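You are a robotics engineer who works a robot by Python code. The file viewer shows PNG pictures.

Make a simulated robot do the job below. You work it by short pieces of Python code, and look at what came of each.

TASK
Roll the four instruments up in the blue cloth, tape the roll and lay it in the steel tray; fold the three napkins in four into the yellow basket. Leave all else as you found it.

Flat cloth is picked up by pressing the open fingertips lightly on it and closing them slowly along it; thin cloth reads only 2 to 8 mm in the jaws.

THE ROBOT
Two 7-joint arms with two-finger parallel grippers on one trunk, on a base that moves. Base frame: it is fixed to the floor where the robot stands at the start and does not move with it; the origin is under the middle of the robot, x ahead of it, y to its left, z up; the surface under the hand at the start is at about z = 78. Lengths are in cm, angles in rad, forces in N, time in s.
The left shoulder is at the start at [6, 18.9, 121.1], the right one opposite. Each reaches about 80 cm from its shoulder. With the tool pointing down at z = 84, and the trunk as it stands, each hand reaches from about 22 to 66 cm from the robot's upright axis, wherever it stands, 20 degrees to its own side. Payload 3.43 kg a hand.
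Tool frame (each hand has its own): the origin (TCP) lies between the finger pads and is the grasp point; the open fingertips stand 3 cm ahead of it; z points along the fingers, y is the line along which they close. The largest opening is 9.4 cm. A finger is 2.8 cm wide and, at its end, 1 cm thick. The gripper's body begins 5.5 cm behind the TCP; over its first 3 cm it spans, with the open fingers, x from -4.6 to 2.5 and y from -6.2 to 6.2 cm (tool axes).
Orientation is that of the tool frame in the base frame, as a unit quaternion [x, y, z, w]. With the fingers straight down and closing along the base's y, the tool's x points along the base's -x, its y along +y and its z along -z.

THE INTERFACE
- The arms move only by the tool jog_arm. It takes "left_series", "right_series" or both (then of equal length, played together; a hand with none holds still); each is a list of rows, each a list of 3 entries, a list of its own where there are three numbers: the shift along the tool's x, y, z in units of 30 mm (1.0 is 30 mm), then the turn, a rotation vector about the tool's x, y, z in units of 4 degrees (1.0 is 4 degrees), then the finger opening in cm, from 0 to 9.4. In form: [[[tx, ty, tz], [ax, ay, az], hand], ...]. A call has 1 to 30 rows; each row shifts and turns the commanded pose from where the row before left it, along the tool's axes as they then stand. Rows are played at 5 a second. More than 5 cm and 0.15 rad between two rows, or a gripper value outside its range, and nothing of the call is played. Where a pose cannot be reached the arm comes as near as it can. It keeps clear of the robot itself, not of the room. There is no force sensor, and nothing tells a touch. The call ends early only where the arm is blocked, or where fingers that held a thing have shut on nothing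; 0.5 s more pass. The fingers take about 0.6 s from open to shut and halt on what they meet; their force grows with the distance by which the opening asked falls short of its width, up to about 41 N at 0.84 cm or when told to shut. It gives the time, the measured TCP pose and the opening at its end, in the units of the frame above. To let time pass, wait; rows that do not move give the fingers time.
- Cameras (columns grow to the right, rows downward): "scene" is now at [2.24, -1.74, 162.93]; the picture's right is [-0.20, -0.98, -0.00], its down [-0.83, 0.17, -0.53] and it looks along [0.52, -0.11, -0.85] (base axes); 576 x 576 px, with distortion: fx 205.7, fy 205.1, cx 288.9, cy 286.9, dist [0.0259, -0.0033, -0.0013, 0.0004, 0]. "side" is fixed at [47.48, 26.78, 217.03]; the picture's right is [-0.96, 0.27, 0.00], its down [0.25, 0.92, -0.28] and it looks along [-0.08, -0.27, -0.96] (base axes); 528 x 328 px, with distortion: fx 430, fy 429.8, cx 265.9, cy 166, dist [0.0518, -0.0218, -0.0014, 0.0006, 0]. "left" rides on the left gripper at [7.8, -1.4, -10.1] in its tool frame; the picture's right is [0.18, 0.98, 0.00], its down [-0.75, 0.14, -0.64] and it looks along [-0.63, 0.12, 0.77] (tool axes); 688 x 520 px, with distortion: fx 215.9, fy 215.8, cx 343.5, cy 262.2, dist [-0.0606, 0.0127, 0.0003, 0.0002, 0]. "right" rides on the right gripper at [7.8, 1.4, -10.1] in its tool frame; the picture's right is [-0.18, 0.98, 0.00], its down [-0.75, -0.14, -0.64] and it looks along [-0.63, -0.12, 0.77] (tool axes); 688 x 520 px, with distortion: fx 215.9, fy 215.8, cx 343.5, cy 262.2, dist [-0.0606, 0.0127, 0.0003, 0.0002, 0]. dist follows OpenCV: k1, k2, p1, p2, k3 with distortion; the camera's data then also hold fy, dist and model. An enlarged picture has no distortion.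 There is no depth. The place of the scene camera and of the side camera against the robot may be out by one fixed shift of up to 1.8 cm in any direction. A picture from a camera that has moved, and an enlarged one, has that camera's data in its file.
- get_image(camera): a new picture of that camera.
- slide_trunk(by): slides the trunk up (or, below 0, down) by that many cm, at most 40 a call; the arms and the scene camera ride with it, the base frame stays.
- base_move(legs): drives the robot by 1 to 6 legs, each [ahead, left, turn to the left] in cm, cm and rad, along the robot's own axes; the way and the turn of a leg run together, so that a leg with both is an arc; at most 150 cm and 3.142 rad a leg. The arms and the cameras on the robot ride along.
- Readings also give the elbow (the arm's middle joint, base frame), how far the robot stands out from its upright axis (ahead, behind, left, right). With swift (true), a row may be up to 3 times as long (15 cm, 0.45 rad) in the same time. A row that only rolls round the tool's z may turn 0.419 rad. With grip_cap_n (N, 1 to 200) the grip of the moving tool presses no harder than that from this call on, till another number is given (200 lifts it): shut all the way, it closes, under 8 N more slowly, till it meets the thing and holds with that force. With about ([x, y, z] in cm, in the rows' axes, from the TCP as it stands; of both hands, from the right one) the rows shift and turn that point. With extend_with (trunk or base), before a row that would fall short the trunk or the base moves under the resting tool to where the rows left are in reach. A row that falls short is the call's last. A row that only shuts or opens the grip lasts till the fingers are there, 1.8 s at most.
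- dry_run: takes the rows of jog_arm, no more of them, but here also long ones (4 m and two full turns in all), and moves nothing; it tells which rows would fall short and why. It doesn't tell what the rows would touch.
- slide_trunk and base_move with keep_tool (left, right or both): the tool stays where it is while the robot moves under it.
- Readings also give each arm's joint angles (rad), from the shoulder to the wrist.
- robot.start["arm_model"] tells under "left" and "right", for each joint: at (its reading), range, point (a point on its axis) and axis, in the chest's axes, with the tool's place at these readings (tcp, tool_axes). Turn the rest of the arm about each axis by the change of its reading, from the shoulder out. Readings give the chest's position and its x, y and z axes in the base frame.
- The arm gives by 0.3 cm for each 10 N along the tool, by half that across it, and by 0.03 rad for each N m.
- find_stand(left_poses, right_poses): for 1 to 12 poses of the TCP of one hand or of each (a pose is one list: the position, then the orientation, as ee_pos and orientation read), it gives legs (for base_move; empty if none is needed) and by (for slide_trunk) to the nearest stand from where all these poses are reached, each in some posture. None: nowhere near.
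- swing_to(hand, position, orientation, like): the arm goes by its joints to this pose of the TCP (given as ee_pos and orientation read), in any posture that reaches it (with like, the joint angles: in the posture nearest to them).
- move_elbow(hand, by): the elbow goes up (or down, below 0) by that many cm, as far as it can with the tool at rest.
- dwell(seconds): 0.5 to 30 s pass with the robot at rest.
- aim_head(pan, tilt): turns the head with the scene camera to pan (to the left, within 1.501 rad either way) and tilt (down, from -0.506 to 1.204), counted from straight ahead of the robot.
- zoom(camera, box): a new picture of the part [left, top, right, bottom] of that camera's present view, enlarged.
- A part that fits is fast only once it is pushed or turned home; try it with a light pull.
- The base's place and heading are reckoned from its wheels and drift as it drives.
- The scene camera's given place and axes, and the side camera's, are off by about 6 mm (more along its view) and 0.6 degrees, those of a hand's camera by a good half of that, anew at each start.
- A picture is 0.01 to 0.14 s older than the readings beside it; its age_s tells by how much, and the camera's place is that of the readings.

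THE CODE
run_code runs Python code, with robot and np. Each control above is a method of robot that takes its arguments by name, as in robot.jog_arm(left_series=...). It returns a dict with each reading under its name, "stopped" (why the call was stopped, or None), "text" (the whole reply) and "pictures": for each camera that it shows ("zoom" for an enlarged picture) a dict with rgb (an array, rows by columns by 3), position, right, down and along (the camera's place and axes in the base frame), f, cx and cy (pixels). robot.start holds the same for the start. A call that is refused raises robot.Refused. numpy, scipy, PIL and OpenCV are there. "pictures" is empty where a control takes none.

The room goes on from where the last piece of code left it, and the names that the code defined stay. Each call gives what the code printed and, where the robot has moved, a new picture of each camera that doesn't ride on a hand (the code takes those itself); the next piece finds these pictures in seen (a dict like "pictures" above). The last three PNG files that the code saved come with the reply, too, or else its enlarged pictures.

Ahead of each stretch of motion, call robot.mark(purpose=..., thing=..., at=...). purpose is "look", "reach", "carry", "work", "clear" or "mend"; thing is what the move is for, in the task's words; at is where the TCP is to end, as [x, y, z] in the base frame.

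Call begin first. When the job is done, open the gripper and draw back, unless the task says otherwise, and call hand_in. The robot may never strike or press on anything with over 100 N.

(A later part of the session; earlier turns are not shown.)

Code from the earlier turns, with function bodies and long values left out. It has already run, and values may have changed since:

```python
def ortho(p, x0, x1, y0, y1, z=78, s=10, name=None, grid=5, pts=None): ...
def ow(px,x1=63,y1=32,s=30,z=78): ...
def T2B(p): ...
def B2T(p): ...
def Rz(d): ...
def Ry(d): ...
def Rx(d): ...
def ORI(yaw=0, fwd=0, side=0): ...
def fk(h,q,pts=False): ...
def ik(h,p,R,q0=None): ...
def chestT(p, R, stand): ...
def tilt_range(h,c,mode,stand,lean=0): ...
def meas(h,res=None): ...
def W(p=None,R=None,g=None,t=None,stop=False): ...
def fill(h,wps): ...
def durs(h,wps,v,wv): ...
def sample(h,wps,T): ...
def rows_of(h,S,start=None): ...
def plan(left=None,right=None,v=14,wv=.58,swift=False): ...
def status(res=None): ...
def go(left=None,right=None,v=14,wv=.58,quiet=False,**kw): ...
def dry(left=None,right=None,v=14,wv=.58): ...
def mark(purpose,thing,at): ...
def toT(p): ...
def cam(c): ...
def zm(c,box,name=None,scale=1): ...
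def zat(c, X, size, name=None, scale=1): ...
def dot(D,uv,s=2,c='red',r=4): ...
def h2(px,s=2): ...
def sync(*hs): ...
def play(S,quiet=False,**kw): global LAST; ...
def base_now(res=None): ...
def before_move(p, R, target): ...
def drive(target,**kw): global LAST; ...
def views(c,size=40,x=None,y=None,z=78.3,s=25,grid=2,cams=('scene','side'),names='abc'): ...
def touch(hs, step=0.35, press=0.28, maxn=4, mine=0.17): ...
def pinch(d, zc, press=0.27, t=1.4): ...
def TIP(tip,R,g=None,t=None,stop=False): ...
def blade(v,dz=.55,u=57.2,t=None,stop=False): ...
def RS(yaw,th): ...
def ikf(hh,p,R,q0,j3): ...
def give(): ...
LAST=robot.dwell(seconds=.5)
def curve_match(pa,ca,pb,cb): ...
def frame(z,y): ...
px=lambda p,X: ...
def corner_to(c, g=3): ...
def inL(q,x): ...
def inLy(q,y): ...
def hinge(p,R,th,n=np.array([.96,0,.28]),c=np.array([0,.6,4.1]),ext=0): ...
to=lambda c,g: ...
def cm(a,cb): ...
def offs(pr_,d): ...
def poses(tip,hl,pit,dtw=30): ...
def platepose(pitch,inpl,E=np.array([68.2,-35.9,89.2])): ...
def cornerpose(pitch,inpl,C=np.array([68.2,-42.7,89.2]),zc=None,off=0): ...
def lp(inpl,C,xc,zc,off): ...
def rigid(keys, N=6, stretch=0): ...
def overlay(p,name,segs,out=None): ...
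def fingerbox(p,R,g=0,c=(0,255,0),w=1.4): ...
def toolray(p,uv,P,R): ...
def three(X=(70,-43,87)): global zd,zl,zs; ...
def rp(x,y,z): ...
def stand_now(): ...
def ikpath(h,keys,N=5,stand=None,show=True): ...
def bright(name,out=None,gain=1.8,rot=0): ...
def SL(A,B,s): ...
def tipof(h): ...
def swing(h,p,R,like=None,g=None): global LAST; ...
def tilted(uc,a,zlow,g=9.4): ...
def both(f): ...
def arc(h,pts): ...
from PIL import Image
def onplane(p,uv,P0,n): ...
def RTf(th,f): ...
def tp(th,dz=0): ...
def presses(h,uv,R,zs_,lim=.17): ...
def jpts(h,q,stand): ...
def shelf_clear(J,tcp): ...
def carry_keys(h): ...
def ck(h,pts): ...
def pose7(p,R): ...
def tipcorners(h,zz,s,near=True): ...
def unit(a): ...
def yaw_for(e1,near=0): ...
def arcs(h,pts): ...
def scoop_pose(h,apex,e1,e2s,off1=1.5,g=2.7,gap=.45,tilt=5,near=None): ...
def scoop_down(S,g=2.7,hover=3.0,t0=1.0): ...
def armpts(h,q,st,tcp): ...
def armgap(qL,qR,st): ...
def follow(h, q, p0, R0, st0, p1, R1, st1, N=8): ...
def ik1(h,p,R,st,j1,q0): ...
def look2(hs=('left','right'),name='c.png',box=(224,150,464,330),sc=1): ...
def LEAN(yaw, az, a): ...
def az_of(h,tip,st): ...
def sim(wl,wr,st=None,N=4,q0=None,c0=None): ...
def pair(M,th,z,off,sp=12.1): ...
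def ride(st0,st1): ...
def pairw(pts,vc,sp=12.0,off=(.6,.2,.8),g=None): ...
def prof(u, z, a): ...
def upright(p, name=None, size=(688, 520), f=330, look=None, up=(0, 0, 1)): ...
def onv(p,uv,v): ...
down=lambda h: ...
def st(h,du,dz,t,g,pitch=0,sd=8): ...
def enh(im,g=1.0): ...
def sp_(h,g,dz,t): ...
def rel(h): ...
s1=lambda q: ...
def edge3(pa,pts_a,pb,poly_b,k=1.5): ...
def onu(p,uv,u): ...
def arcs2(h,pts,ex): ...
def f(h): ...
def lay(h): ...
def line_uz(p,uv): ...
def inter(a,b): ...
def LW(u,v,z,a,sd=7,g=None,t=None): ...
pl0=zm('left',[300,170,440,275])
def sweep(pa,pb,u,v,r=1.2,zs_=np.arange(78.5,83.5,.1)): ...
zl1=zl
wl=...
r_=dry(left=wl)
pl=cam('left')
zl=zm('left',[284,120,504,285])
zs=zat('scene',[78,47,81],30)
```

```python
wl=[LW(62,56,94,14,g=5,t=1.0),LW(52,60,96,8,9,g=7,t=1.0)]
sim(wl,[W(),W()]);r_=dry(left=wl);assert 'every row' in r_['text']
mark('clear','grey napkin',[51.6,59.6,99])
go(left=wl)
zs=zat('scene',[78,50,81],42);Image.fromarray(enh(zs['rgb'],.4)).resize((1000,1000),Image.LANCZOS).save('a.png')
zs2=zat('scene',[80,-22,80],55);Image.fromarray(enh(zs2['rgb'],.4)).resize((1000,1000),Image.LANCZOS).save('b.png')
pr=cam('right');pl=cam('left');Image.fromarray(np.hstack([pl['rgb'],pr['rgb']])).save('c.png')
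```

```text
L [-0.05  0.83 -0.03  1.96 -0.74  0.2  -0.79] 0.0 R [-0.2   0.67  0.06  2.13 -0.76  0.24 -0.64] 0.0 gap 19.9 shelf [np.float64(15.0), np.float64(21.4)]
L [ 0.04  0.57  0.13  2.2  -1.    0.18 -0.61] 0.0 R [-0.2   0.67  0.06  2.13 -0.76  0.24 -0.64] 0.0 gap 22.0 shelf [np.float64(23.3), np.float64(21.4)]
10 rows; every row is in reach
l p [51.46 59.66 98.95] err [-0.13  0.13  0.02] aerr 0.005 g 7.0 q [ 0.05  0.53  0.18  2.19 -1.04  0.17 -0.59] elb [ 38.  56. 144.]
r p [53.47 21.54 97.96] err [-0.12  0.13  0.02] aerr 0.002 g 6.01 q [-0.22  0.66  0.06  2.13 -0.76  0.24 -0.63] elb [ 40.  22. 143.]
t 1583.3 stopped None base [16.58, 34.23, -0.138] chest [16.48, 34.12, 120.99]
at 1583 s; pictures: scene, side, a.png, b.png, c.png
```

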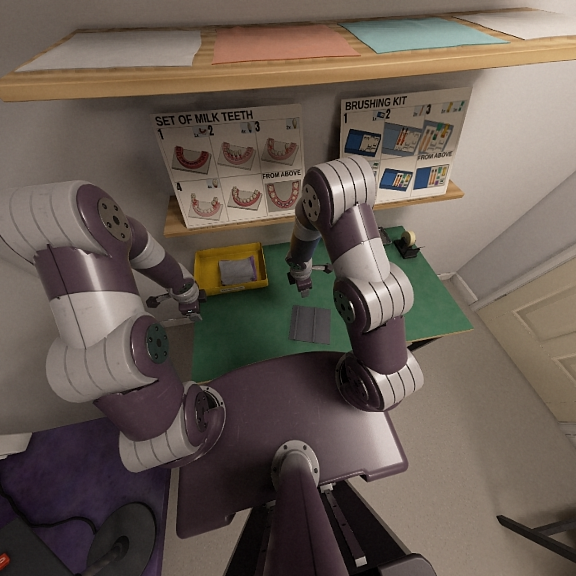

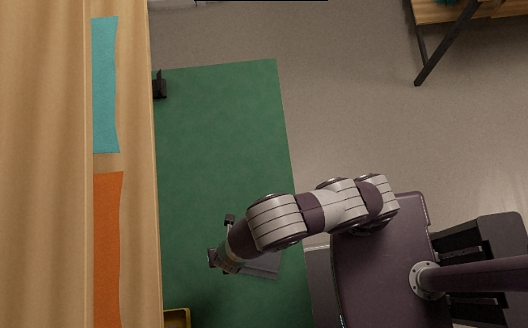

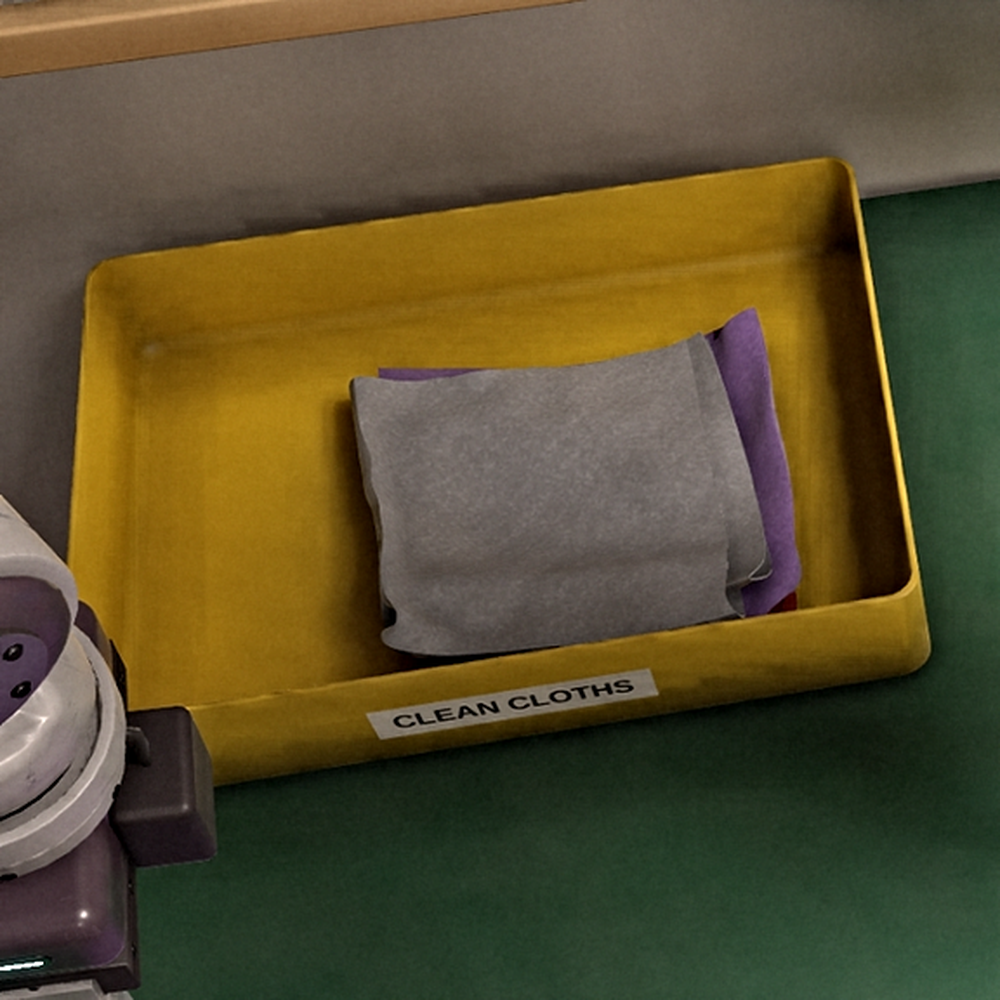

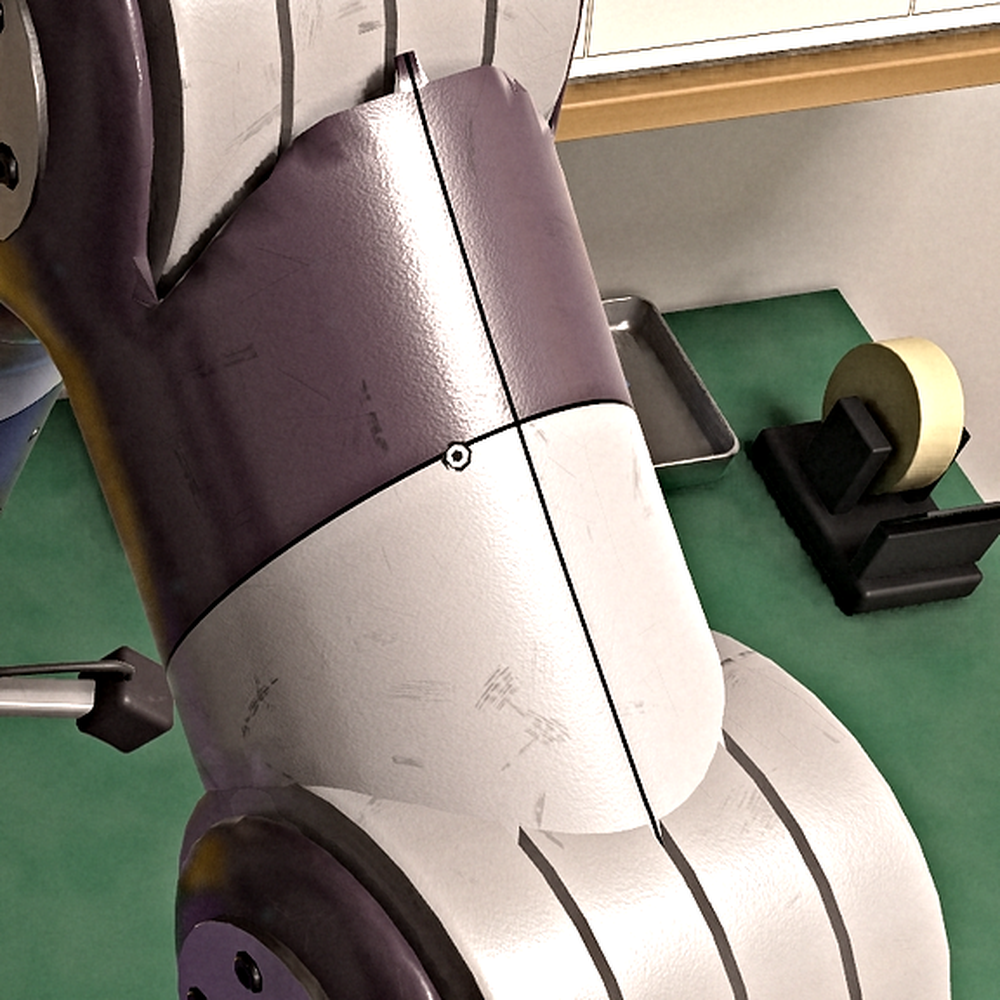

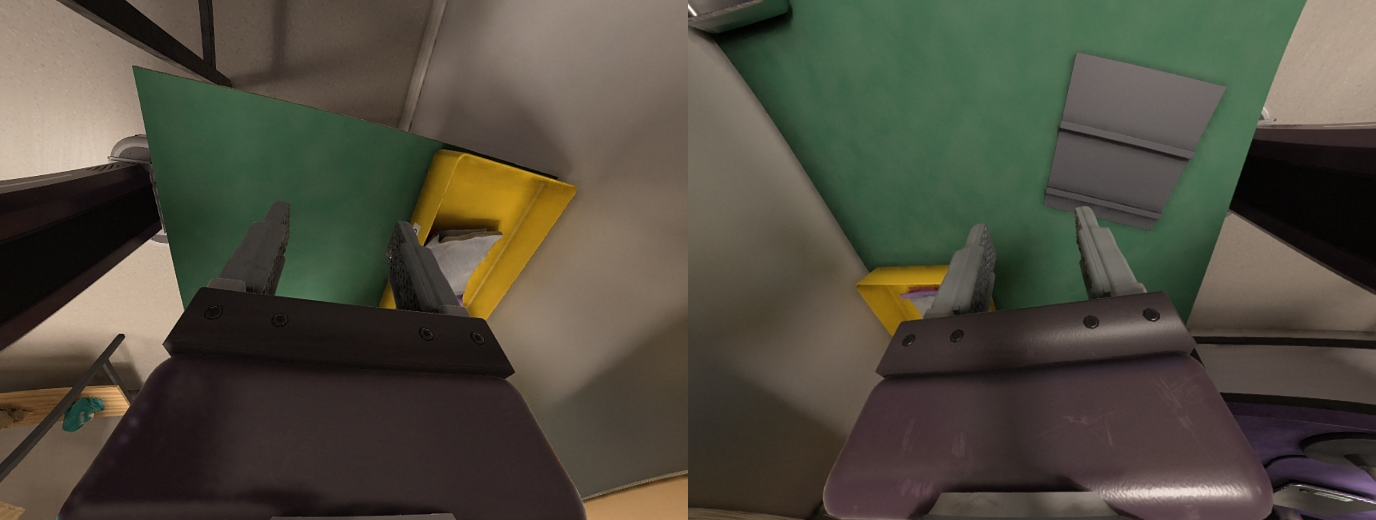

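```python
s0=robot.start['pictures']['side']['rgb'];s1_=robot.get_image(camera='side')['pictures']['side']['rgb']
Image.fromarray(np.vstack([s0,s1_])).resize((1056,1312),Image.LANCZOS).save('a.png')
p0=toT(robot.start['pictures']['scene']);p1=cam('scene')
Image.fromarray(np.vstack([np.array(ortho(p0,26,98,-52,72,z=78.3,s=9,grid=10)),np.array(ortho(p1,26,98,-52,72,z=78.3,s=9,grid=10))])).save('b.png')
print(LAST['left_grip_width'],LAST['right_grip_width'])
```

```text
7.0 6.01
at 1583 s; pictures: a.png, b.png
```

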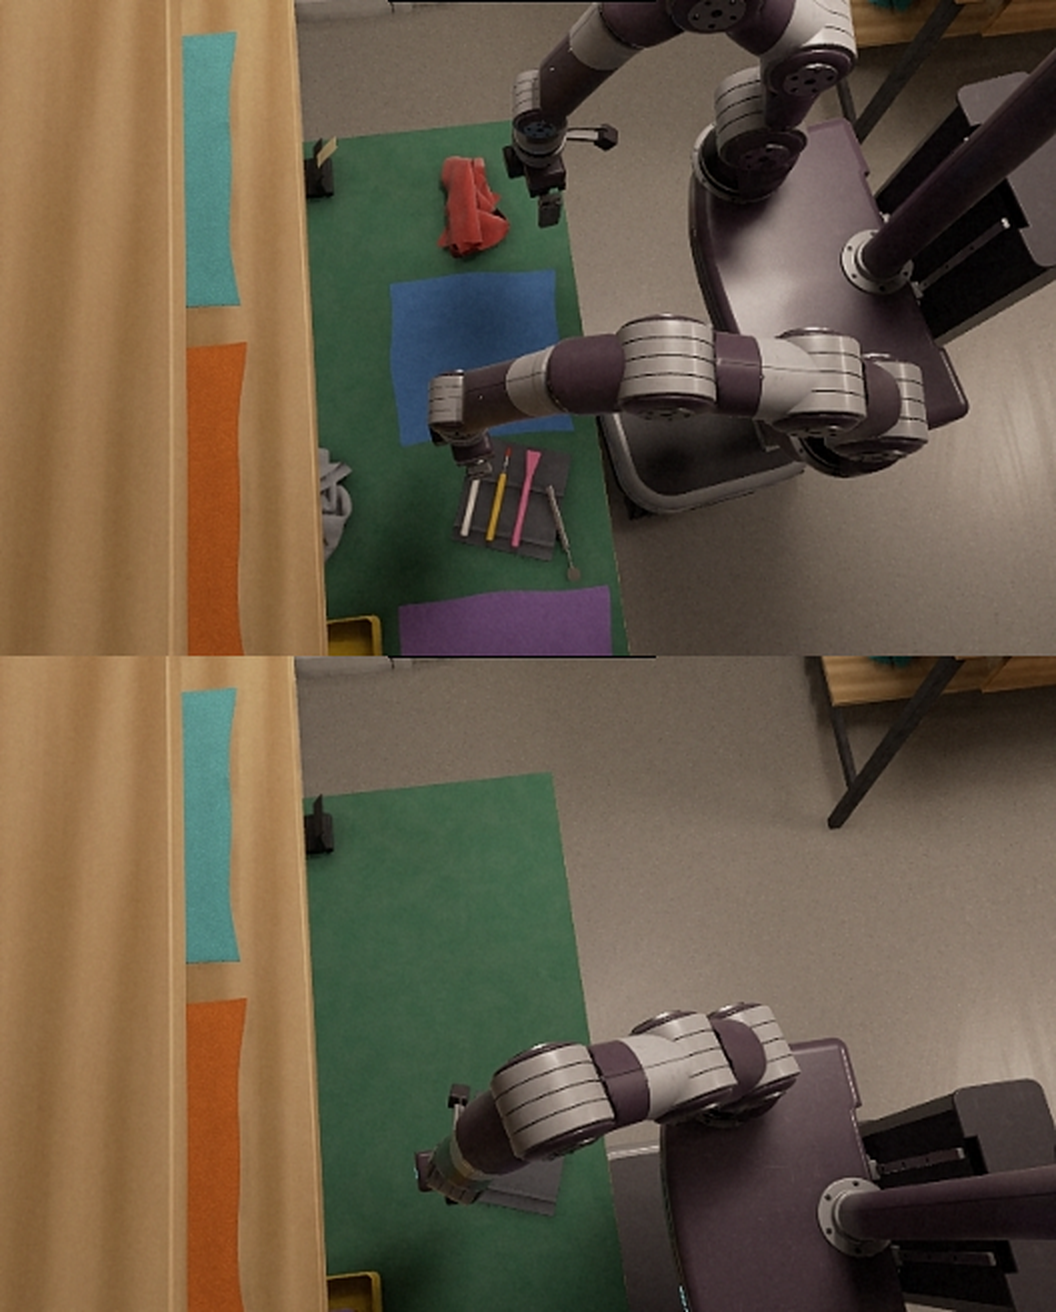

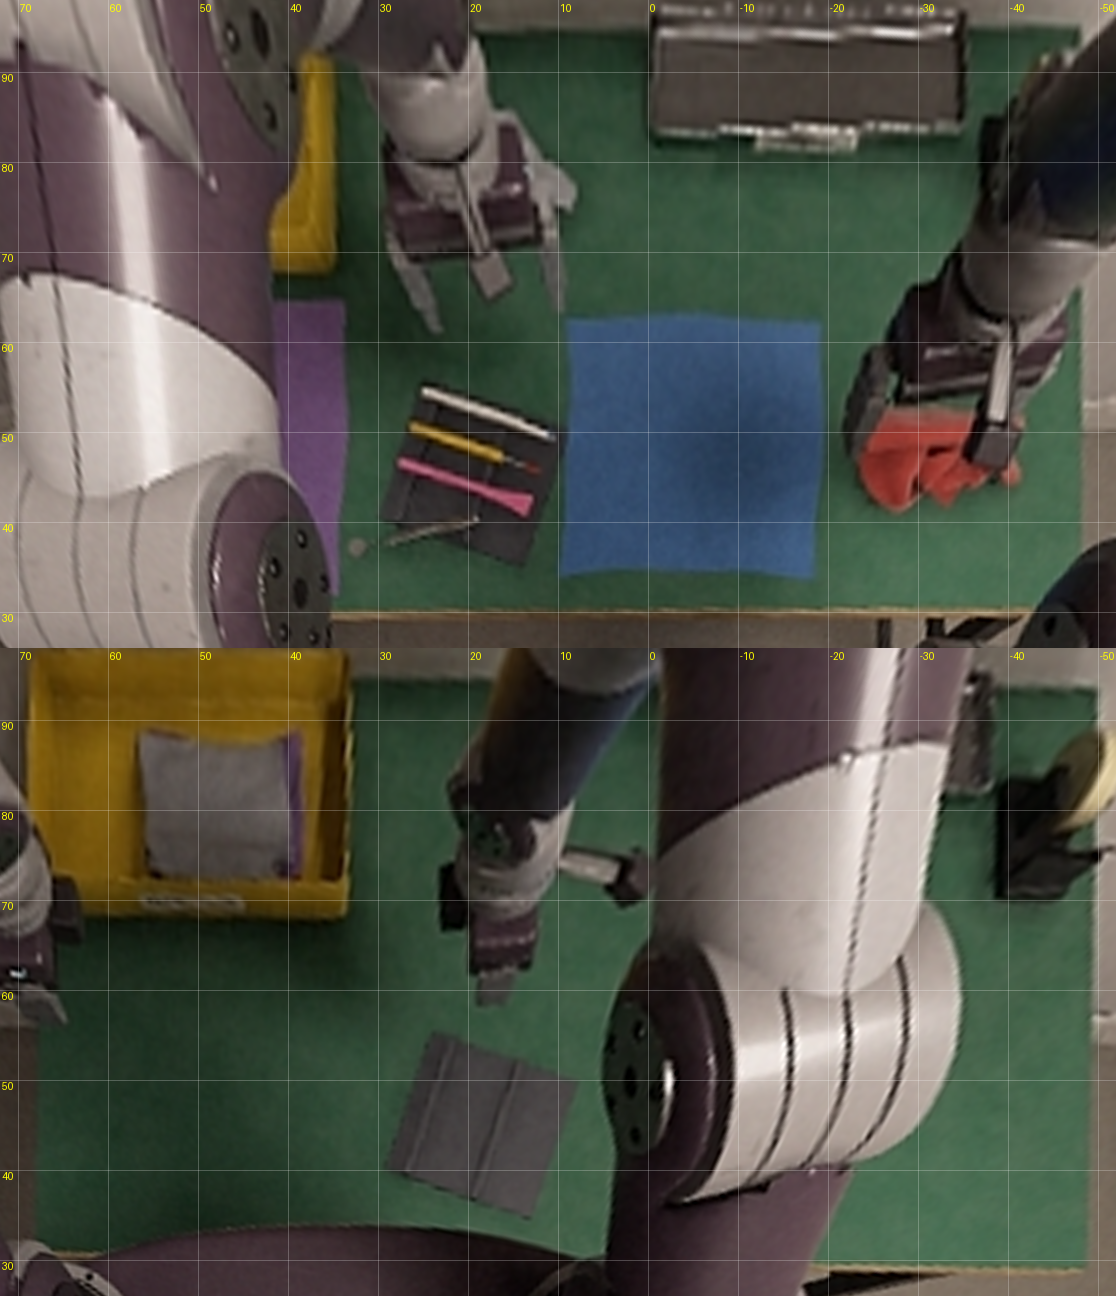

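Request:
hand_in()

```text
Handed in.
```

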